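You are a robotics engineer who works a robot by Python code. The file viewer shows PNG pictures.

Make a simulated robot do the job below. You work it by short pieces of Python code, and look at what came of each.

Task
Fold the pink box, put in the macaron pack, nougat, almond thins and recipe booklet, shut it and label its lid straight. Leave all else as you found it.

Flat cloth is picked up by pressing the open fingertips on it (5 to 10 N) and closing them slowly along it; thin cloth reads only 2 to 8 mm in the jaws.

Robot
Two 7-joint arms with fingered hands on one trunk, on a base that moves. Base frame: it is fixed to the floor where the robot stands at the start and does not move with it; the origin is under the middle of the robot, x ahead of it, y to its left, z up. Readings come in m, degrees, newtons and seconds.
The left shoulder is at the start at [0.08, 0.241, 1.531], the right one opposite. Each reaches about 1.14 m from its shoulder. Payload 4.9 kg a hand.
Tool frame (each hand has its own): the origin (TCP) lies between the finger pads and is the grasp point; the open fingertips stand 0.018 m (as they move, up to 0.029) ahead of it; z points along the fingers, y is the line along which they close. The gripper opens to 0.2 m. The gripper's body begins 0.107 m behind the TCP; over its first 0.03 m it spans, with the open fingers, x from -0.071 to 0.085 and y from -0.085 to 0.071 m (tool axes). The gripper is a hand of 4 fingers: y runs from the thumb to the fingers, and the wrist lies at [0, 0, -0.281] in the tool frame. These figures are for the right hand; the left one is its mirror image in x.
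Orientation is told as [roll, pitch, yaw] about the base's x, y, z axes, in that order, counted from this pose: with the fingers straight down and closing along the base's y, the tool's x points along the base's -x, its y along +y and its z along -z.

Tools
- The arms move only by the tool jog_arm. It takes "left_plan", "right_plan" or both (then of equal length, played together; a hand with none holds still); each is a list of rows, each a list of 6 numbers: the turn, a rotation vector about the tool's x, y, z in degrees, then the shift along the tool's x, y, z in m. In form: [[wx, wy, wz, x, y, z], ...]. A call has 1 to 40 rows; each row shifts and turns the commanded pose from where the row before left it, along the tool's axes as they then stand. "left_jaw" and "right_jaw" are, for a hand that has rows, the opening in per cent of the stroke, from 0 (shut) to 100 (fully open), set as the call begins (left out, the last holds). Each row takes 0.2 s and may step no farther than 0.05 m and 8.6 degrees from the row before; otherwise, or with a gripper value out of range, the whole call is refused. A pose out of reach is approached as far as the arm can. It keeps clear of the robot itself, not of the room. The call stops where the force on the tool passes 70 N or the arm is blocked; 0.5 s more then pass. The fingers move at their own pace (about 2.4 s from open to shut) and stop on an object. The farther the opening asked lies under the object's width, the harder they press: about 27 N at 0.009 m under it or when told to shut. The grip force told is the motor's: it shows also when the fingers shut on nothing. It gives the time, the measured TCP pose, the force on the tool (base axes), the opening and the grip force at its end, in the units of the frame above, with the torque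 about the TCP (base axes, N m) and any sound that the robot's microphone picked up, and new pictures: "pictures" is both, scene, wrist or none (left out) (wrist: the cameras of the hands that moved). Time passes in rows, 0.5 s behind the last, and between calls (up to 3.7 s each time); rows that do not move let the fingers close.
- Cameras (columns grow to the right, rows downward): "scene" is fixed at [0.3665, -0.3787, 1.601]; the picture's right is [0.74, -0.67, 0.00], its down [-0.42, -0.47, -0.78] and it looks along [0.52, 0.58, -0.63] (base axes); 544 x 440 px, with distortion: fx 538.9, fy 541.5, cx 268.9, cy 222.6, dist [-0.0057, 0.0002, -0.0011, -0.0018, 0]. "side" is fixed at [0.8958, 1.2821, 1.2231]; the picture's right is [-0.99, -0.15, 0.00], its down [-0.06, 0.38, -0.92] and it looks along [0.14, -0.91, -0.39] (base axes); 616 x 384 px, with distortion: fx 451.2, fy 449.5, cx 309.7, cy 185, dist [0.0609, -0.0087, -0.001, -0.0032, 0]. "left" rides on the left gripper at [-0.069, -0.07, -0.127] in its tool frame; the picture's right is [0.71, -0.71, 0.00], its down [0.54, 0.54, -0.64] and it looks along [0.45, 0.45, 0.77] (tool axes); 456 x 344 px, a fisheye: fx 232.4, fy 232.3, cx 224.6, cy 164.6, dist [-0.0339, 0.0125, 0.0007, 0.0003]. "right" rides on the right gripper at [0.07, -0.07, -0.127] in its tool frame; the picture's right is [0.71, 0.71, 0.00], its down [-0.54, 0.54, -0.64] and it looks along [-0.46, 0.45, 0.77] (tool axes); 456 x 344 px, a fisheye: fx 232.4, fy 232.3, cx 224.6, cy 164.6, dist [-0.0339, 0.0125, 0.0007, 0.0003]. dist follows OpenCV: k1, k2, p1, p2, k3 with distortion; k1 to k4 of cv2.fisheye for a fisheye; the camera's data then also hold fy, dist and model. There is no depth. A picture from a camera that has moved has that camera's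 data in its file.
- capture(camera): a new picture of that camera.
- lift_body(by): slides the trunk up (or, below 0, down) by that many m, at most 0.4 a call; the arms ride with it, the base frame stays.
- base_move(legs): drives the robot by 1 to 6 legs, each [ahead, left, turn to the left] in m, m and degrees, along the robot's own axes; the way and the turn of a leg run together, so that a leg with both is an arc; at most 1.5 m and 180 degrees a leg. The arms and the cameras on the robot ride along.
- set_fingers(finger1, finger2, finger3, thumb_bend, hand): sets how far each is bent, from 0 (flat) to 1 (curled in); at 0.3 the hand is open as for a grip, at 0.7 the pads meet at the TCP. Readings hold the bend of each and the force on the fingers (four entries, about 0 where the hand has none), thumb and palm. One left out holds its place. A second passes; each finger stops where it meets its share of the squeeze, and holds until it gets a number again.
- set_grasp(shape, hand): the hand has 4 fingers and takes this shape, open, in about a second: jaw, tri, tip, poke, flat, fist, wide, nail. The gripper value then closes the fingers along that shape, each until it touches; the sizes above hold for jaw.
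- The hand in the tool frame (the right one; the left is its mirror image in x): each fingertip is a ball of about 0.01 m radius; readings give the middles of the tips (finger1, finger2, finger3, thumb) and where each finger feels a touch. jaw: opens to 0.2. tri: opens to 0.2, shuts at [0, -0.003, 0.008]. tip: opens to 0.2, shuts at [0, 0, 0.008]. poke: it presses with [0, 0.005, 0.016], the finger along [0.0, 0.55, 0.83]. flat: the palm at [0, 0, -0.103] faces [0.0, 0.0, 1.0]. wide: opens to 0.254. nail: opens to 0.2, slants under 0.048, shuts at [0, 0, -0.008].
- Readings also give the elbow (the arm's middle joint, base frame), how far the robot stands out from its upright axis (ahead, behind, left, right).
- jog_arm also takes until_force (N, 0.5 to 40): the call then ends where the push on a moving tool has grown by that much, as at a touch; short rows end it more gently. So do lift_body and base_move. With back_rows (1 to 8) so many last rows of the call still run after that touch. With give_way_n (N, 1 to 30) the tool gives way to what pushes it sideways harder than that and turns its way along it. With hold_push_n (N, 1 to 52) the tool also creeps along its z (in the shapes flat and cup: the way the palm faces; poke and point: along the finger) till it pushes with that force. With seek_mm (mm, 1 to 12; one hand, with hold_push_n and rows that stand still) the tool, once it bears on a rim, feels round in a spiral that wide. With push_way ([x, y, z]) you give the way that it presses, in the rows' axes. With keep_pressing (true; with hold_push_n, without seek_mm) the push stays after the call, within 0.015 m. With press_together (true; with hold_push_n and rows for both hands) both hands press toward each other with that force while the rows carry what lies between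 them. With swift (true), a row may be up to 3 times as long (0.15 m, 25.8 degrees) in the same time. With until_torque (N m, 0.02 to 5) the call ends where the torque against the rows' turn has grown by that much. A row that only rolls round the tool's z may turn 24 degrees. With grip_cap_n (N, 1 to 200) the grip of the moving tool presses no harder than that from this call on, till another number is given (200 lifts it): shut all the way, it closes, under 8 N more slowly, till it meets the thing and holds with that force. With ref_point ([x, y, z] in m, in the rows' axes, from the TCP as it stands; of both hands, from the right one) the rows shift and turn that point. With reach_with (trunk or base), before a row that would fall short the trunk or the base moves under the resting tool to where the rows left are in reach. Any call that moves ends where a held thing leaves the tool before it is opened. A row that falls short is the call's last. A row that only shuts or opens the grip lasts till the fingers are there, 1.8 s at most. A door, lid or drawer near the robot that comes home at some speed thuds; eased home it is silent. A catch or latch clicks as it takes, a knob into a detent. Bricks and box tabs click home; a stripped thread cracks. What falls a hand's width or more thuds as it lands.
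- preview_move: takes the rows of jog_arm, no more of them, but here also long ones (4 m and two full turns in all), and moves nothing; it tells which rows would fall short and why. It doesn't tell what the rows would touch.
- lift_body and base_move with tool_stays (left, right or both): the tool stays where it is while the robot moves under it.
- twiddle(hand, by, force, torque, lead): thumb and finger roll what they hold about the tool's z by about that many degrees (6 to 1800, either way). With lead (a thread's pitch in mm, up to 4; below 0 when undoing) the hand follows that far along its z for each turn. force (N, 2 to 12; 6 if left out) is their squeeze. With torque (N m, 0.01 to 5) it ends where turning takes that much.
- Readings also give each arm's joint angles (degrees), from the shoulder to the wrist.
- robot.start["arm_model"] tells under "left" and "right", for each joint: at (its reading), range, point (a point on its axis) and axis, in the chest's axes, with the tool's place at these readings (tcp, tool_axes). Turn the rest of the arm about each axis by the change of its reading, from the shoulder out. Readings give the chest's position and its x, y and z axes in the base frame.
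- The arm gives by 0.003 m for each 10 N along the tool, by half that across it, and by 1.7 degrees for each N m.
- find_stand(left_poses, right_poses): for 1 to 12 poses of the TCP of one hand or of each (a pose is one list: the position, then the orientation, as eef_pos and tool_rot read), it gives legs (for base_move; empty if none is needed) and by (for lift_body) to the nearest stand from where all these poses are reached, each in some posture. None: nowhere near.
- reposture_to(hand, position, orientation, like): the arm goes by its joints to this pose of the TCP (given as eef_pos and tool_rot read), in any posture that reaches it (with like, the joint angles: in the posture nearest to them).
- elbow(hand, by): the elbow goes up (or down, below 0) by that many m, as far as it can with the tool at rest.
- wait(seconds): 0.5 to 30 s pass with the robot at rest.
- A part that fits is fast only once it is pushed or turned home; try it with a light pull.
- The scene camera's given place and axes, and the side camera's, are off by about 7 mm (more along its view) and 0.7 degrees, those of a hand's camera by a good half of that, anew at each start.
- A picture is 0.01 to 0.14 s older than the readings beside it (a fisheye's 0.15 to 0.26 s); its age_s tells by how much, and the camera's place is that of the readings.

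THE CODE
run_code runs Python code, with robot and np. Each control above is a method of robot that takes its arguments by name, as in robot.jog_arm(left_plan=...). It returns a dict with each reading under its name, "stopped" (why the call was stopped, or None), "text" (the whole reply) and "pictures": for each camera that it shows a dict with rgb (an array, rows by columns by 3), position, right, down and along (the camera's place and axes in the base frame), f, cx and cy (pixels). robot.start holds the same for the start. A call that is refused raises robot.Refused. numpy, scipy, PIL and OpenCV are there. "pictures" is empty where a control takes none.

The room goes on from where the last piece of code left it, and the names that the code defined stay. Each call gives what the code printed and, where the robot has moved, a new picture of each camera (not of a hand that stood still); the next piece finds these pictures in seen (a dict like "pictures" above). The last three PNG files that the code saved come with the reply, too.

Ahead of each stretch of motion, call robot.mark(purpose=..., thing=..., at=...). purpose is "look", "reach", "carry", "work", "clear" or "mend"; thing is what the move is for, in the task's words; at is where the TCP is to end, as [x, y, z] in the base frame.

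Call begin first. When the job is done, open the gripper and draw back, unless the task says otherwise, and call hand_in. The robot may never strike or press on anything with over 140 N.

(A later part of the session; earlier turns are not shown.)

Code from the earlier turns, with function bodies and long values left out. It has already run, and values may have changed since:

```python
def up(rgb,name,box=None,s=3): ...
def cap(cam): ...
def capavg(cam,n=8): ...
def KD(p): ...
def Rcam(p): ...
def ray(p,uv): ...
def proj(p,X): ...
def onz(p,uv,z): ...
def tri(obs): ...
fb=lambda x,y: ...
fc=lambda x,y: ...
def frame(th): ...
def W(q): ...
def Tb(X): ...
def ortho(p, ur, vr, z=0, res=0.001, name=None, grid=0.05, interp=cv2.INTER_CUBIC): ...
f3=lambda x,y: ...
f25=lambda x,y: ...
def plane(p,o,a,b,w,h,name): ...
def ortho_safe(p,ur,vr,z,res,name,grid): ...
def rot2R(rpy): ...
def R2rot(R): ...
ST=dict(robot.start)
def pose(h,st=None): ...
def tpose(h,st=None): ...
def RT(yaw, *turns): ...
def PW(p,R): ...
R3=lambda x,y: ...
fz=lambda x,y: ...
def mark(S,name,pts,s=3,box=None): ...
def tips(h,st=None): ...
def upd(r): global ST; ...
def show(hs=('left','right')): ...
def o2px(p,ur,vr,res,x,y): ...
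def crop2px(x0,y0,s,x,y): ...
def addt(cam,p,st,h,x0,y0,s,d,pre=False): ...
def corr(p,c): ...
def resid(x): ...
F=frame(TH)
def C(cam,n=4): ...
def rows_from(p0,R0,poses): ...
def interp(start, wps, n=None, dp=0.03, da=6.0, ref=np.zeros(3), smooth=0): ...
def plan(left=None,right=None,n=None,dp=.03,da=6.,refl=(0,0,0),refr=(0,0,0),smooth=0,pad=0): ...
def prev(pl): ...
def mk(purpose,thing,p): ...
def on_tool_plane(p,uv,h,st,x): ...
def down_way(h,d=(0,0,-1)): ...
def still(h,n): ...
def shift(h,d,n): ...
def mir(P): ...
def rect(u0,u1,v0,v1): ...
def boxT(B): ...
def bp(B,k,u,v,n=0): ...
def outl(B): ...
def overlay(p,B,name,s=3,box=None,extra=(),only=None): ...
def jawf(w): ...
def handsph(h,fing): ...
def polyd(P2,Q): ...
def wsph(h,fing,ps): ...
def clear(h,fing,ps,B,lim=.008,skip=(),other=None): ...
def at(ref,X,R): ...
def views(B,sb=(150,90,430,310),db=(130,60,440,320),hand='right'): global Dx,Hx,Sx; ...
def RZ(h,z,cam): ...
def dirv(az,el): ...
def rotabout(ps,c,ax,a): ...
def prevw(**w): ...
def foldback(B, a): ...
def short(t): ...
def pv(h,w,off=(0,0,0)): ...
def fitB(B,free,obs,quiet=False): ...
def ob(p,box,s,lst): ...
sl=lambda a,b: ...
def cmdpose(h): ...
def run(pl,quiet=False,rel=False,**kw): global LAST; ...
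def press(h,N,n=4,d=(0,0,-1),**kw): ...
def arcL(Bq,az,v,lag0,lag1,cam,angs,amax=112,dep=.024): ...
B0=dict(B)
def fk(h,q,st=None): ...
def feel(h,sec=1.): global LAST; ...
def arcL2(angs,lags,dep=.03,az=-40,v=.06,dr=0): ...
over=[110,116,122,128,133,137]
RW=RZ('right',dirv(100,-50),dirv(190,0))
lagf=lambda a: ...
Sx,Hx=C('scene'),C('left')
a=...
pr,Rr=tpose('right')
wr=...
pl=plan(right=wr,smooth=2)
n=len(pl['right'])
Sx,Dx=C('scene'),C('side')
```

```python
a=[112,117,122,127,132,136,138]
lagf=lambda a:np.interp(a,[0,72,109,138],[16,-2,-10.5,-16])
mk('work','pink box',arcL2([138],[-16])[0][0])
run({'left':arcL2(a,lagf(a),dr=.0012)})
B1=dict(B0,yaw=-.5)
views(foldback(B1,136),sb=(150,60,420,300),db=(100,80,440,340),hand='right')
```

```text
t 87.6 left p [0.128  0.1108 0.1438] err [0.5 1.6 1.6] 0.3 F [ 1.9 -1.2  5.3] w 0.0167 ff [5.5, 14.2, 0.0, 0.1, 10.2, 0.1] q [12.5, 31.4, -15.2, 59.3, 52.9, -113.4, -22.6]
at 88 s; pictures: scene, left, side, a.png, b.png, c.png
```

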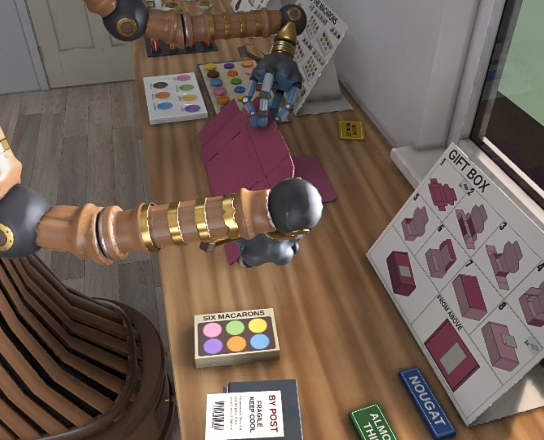

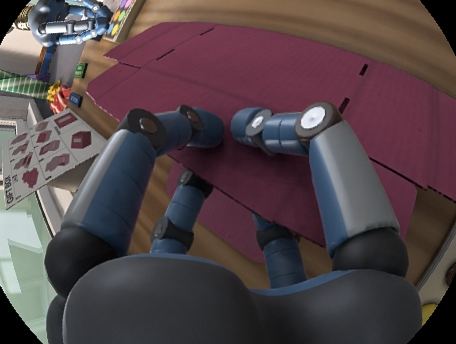

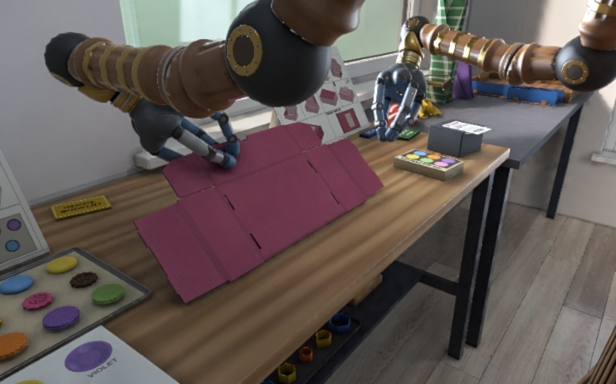

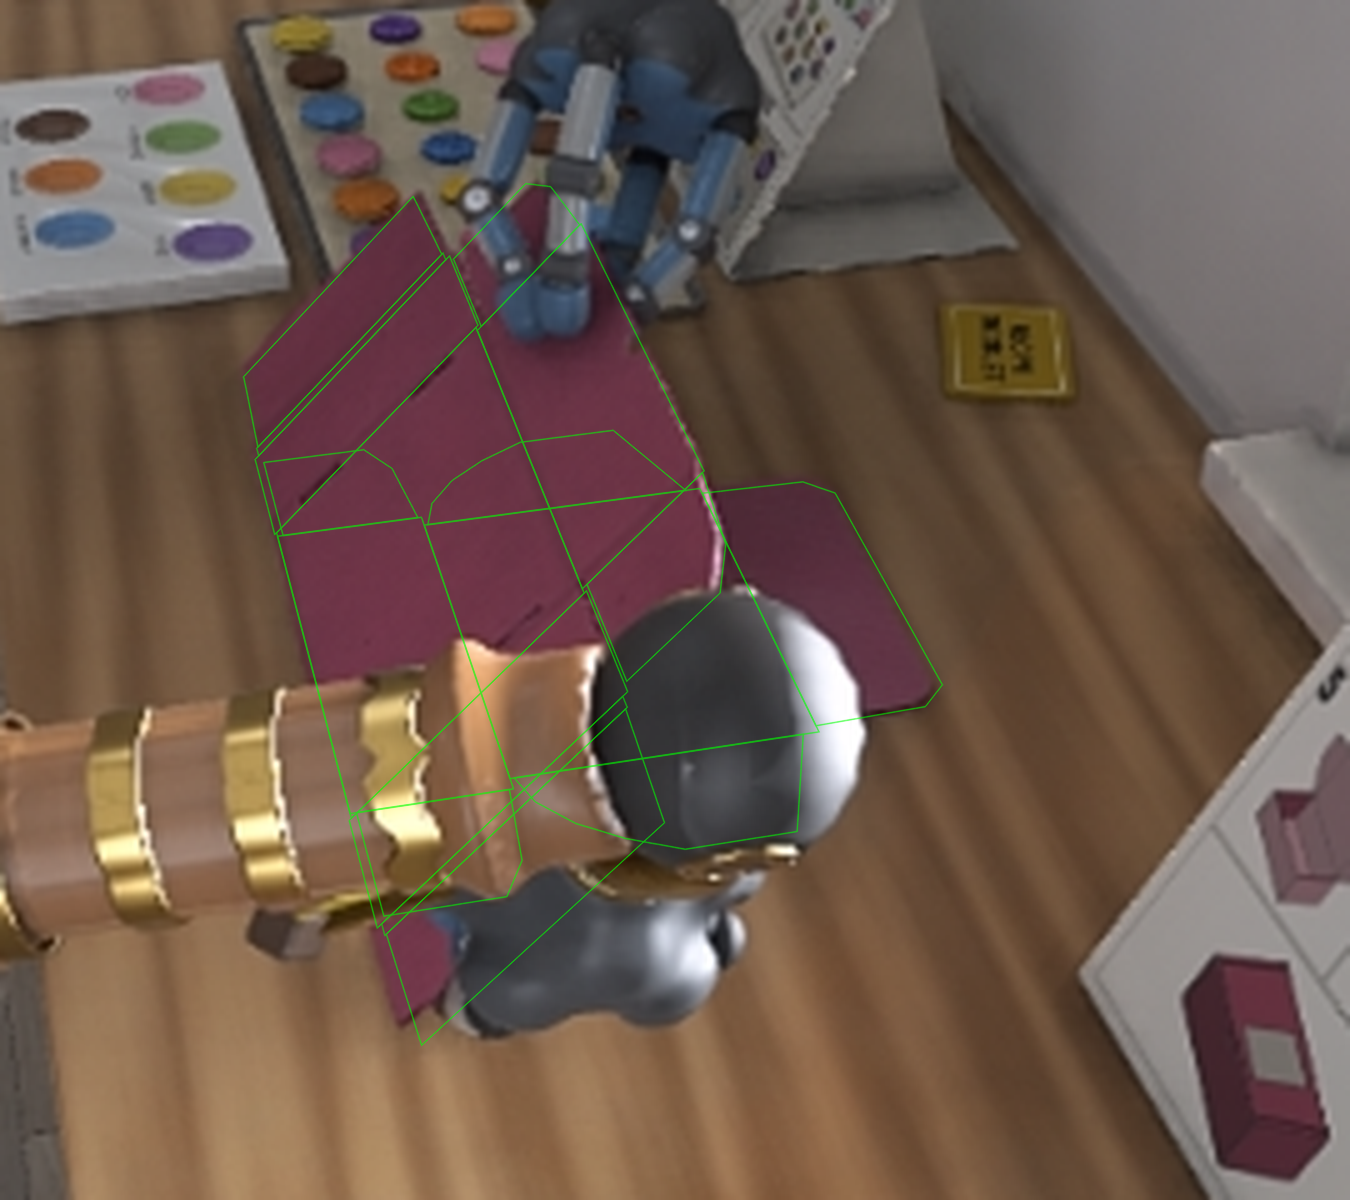

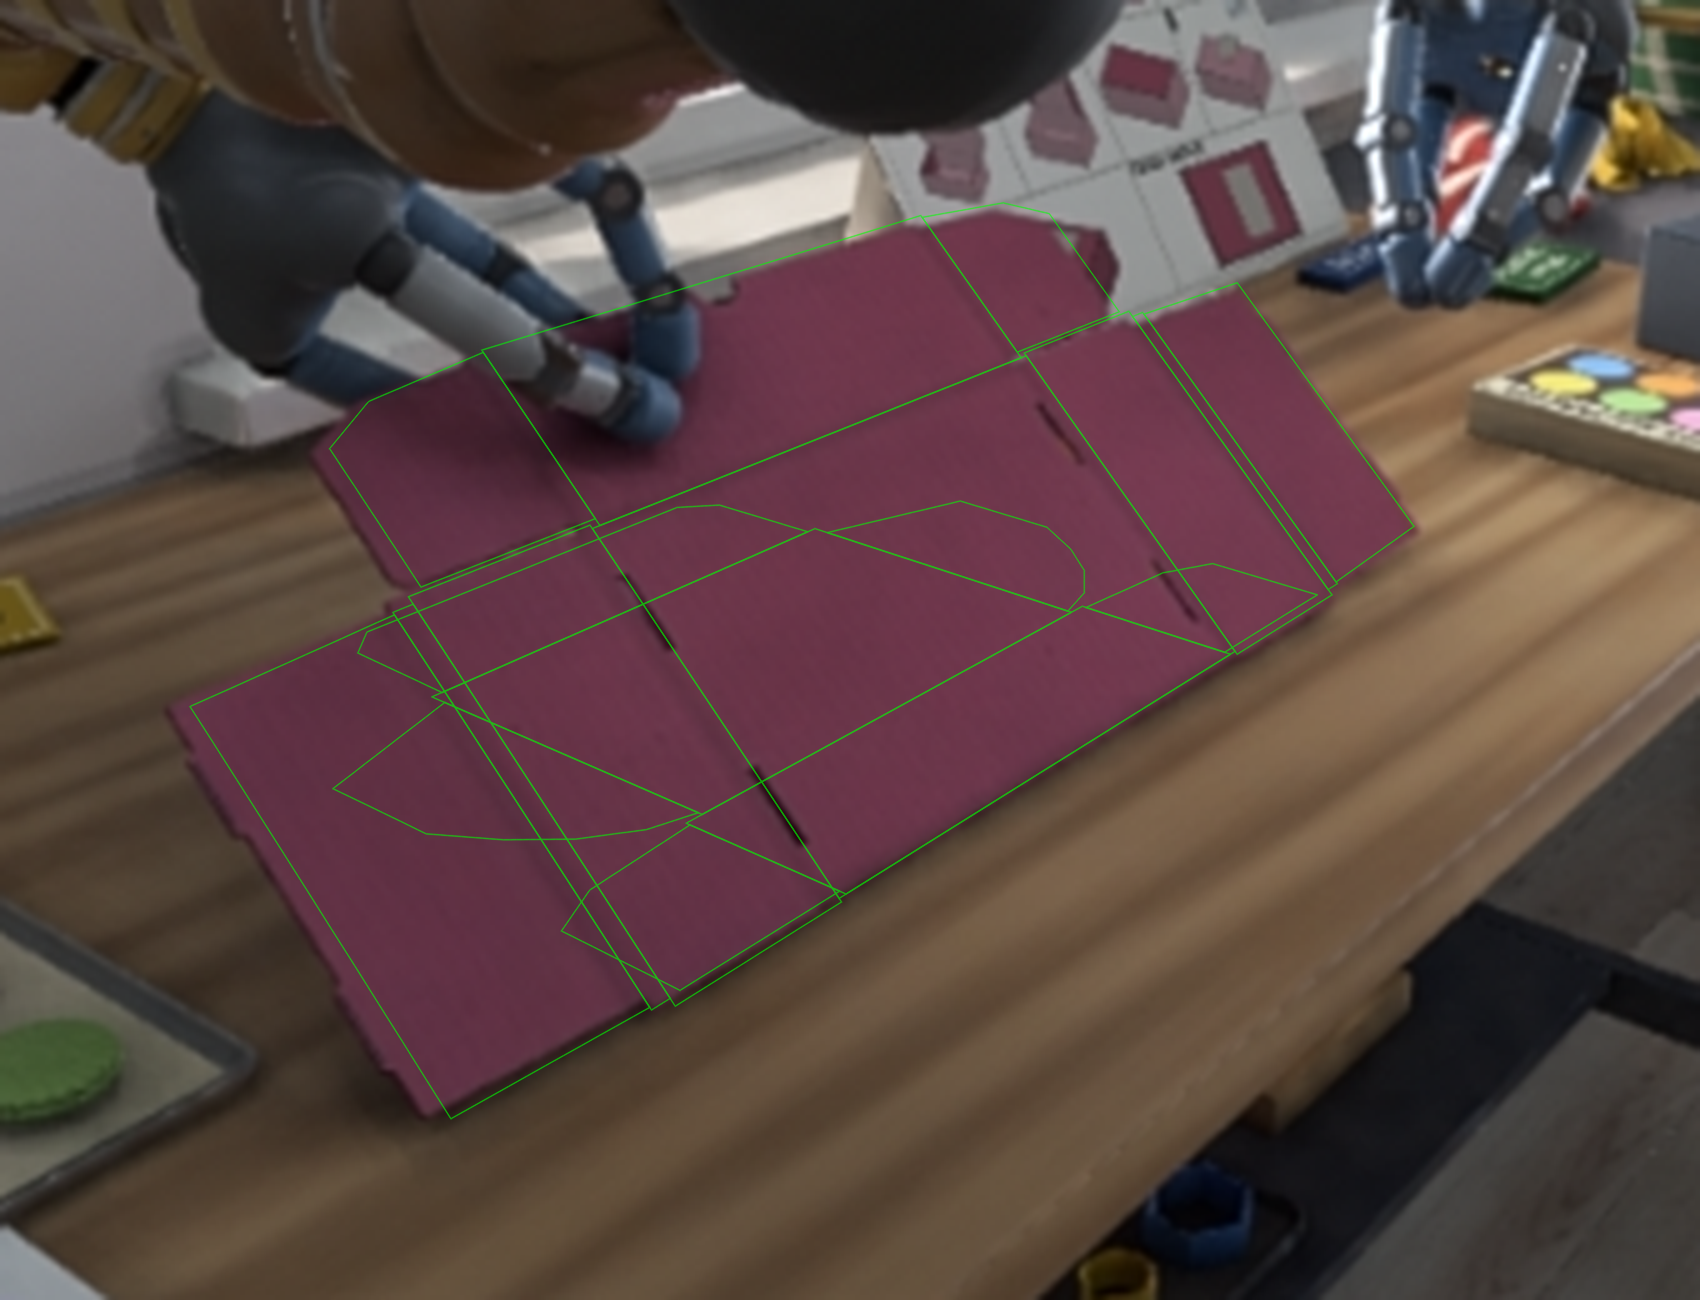

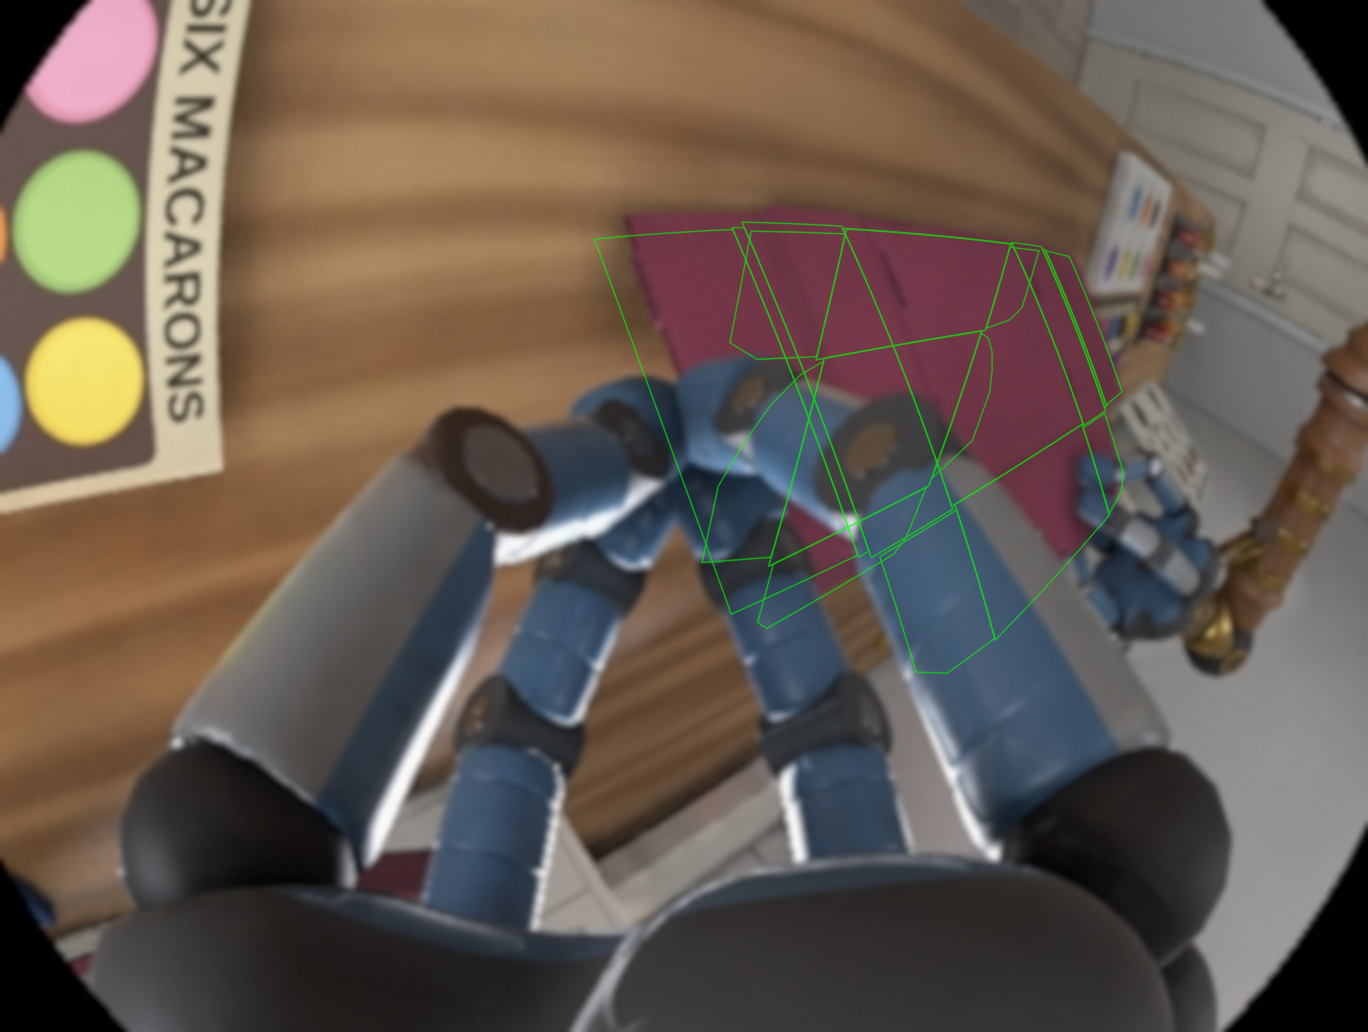

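```python
a=[135,130,124,118,112,106,100,95,91,89]
arc=[(p+[0,.003,0],R) for p,R in arcL2(a,lagf(a),dr=.0003)]
print(short(prev({'left':arc})))
mk('work','pink box',arc[-1][0])
run({'left':arc})
run(still('left',3),rel=True,left_jaw=22)
B1=dict(B0,yaw=-1.5,v=.049,u=-.106)
views(foldback(B1,87),sb=(130,60,400,300),db=(100,80,440,340),hand='left')
```

```text
every row is in reach
t 90.0 left p [-0.0313  0.113   0.2103] err [-0.2  1.4 -0.9] 0.5 F [-0.1  2.2  5.9] w 0.0165 ff [8.3, 0.0, 0.0, 0.0, 2.9, 0.0] q [21.3, -6.8, -12.3, 122.3, 42.6, -109.7, -39.5]
t 93.2 left p [-0.0311  0.1137  0.2106] err [0.2 0.7 0.3] 0.1 F [0.1 0.2 0.4] w 0.0447 ff [0.0, 0.0, 0.0, 0.0, 0.1, 0.0] q [21.3, -6.7, -12.2, 122.4, 42.6, -110.0, -39.4]
at 93 s; pictures: scene, left, side, a.png, b.png, c.png
```

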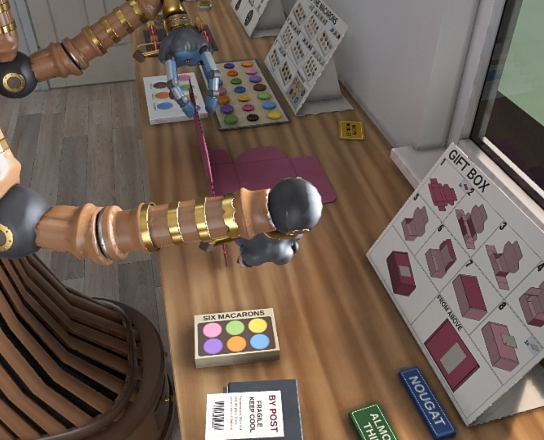

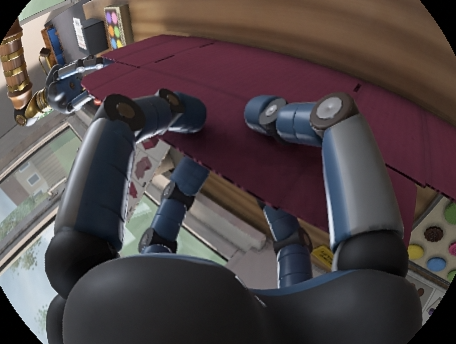

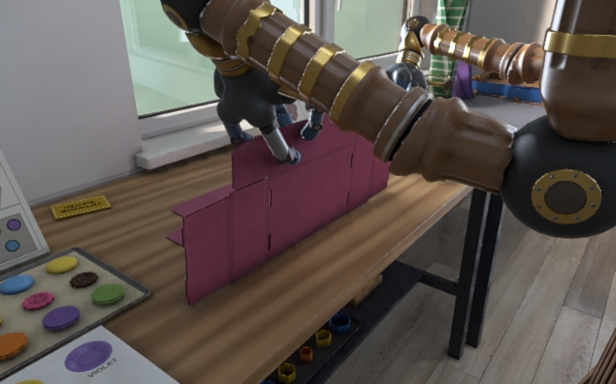

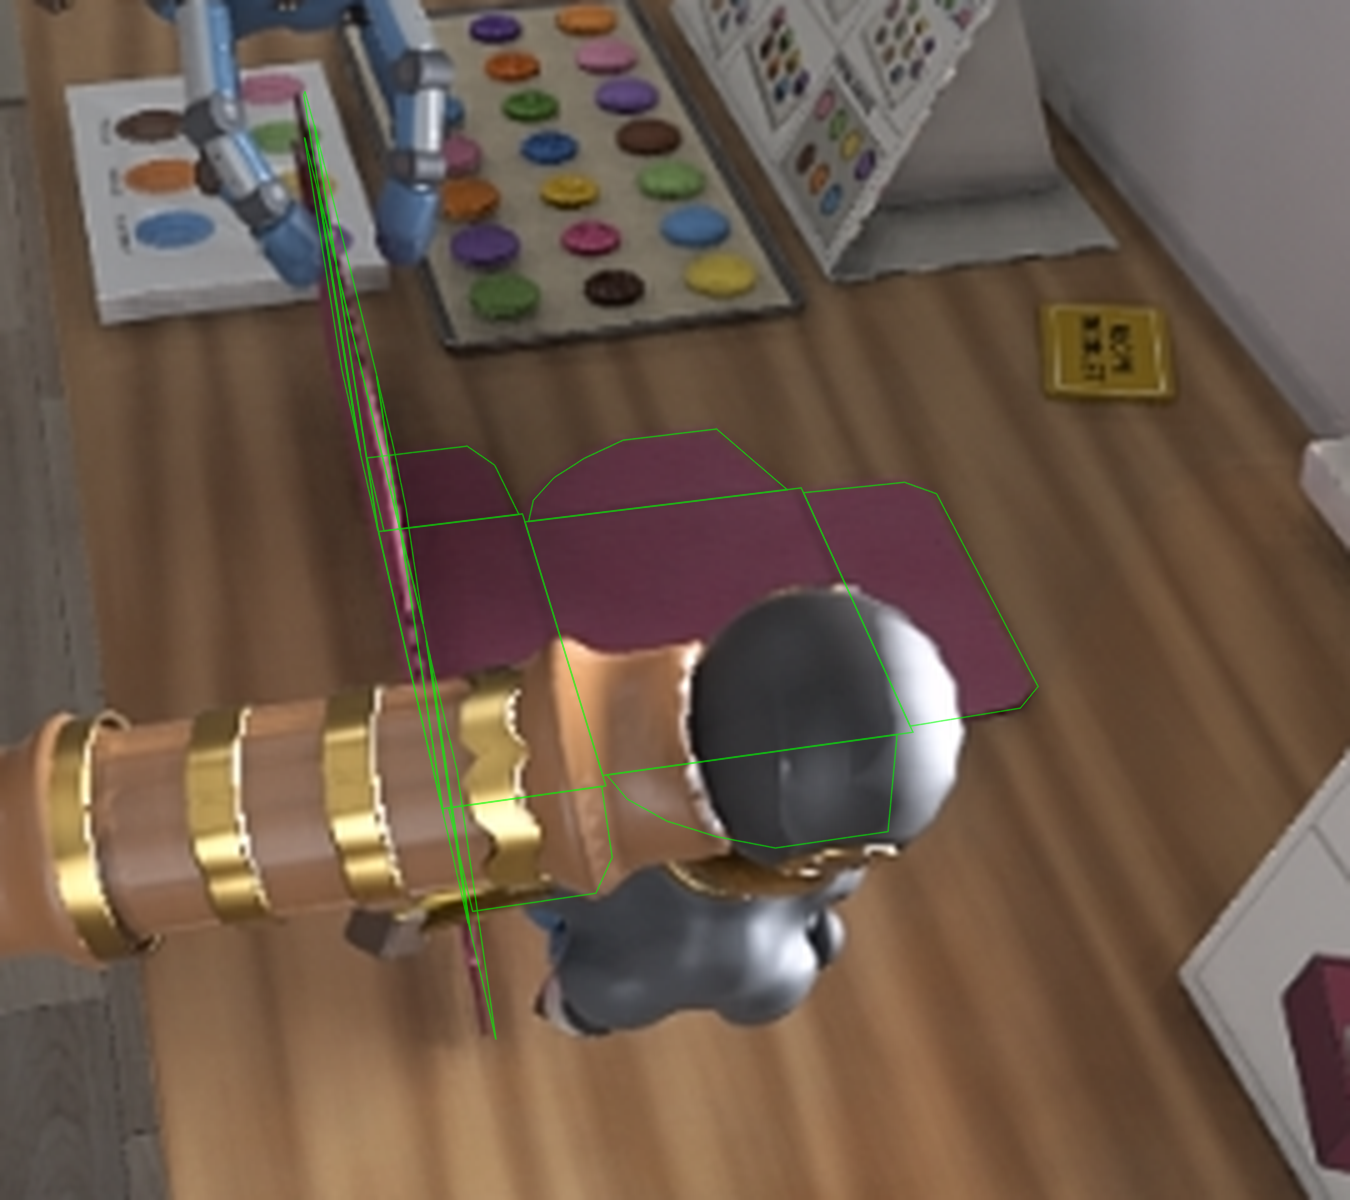

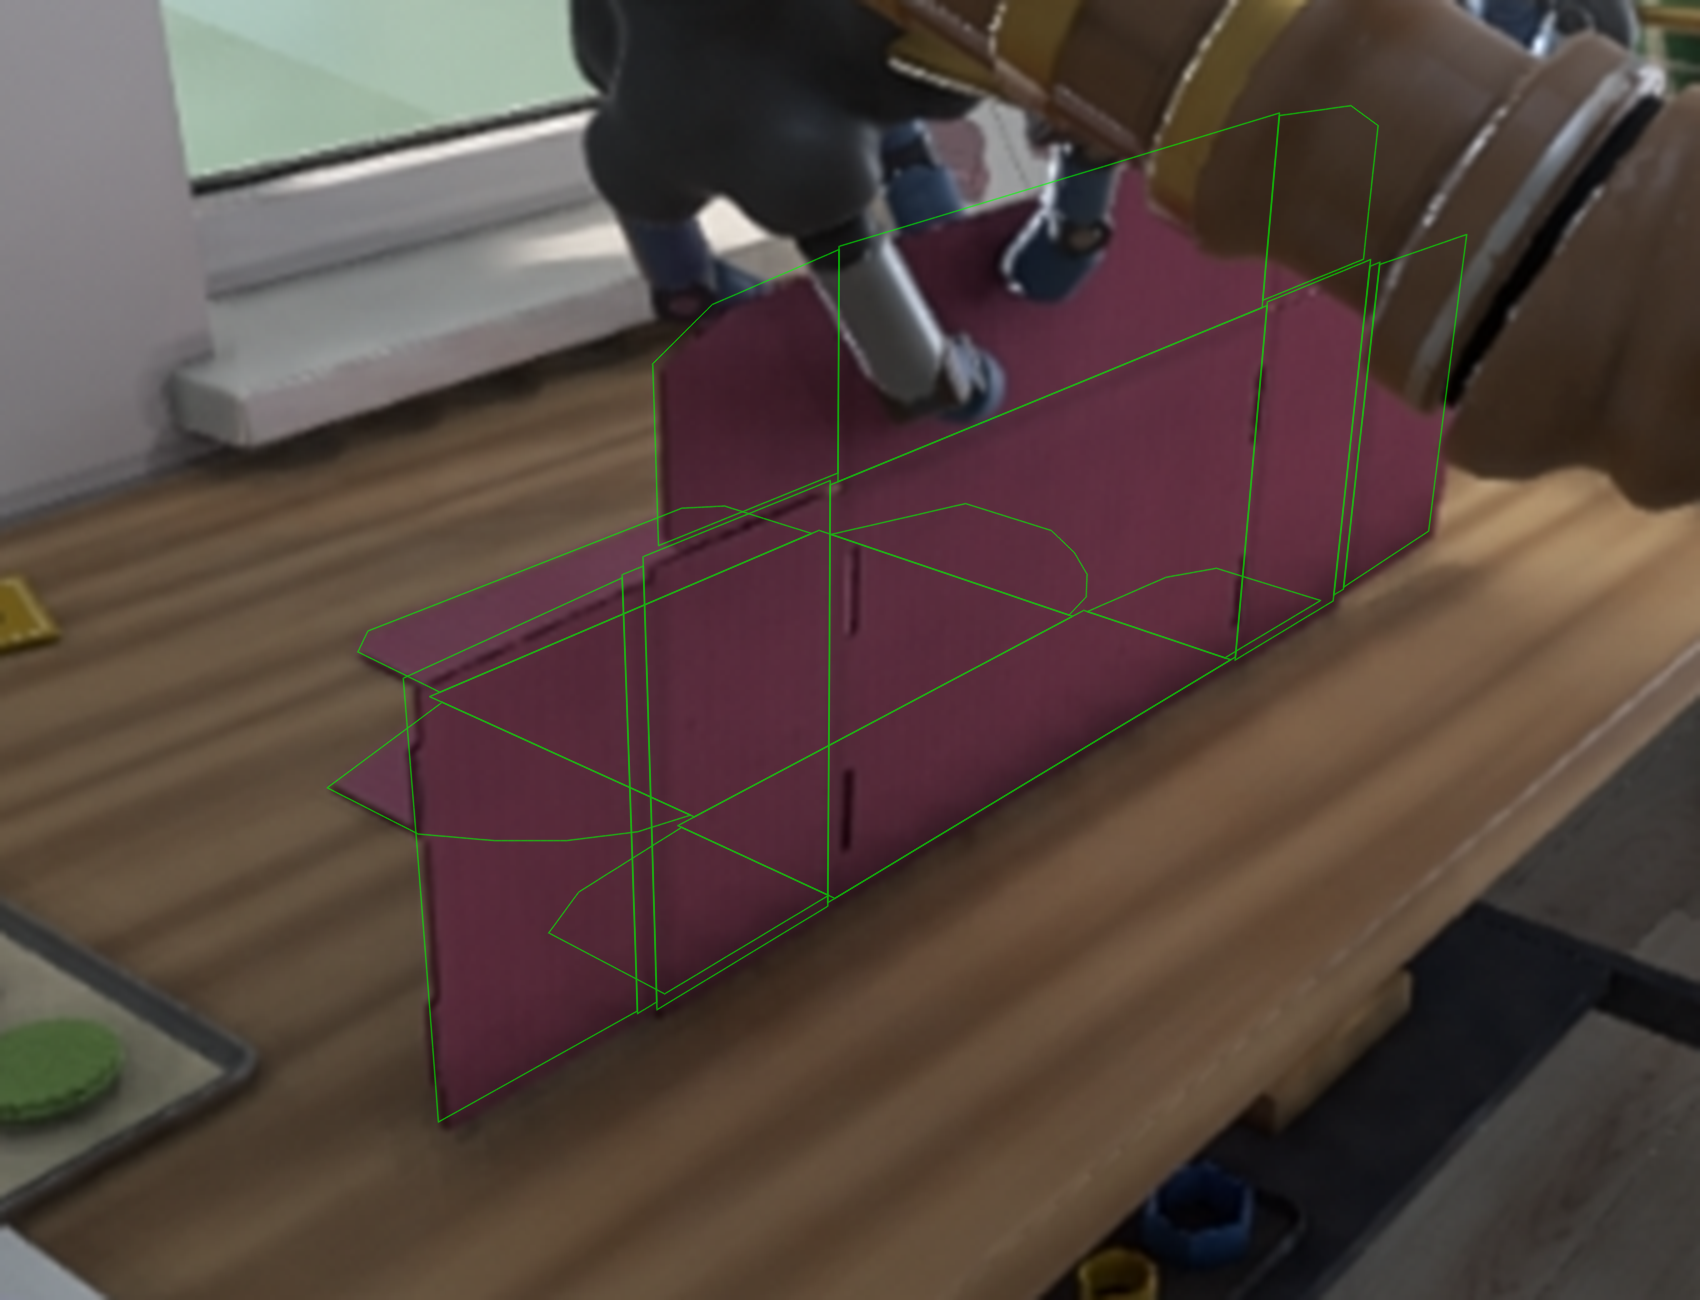

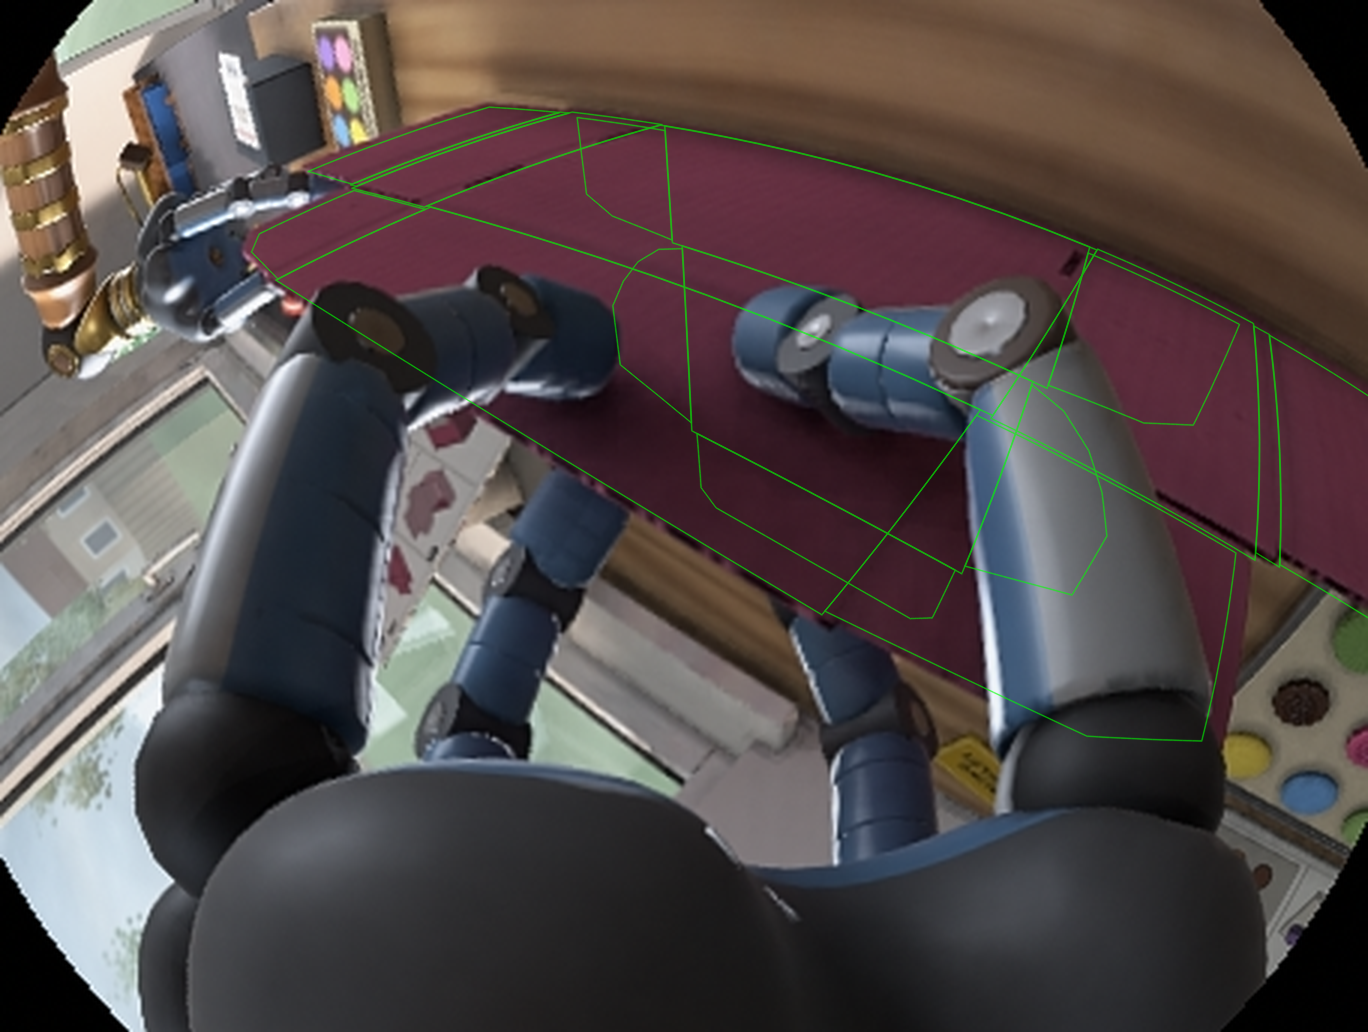

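```python
B1=dict(u=-.107,v=.049,yaw=-1.6)
def tipover(a,du):
    cr=bp(B1,'base',.0785,0); ax=bp(B1,'base',.0785,1)-cr
    p0=bp(B1,'front',-.126,.06); R0_=RZ('left',dirv(-41.6,0),[0,0,-1]); ref=np.array([0,0,.008]); out=[]
    for t in a:
        l=np.interp(t,[0,86],[14,-3]); s=np.clip((60-t)/55,0,1)
        out.append(at(ref,rotabout((p0,R0_),cr,ax,t)[0]+[du*s,0,0],rotabout((p0,R0_),cr,ax,t+l)[1]))
    return out
a=[86,82,76,70,63,56,49,42,35,28,21,14,8,3,0]
for off in (0,.08,.15):
  for du in (0,-.024):
    w=[(p+[off*min(1,(i+1)/3),0,0],R) for i,(p,R) in enumerate(tipover(a,du))]
    print(off,du,short(prev({'left':w})))
```

```text
0 0 every row is in reach
0 -0.024 every row is in reach
0.08 0 every row is in reach
0.08 -0.024 every row is in reach
0.15 0 every row is in reach
0.15 -0.024 every row is in reach
at 93 s; pictures: scene, side
```

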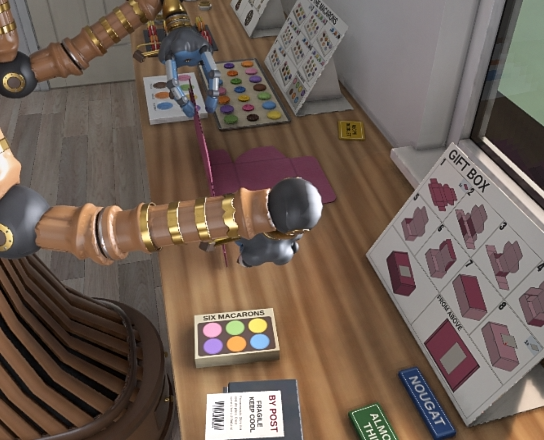

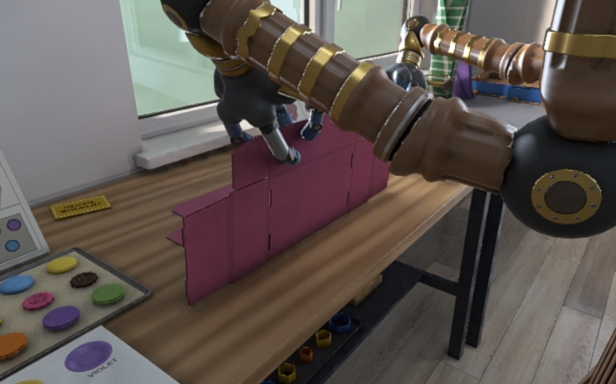

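```python
w=tipover([86,86,86,86,86,86],0)
mk('work','pink box',tipover([0],-.024)[0][0])
run({'left':w},left_jaw=0,grip_cap_n=8)
run({'left':tipover([84,81,77,72,66,60,54,48,42,36,30,24,18,12,7,3,1,0],-.024)})
B=dict(u=-.131,v=.049,yaw=-.3,back=86)
views(B,sb=(40,20,340,320),db=(180,20,560,384),hand='right')
```

```text
t 94.9 left p [-0.0425  0.1097  0.2104] err [-0.8 -2.6 -0.7] 0.4 F [-1.   0.3  0. ] w 0.0058 ff [1.6, 1.1, 1.8, 0.1, 1.6, 0.1] q [20.8, -7.1, -12.3, 122.9, 42.2, -111.4, -40.4]
t 103.0 left p [-0.2613  0.1186  0.0025] err [-0.3  0.8  0. ] 0.7 F [-1.2  0.4  4.1] w 0.007 ff [9.8, 7.1, 15.3, 0.0, 6.5, 0.0] q [-73.0, -47.3, -1.3, 87.2, 44.4, 48.2, -64.2]
at 103 s; pictures: scene, left, side, a.png, b.png, c.png
```

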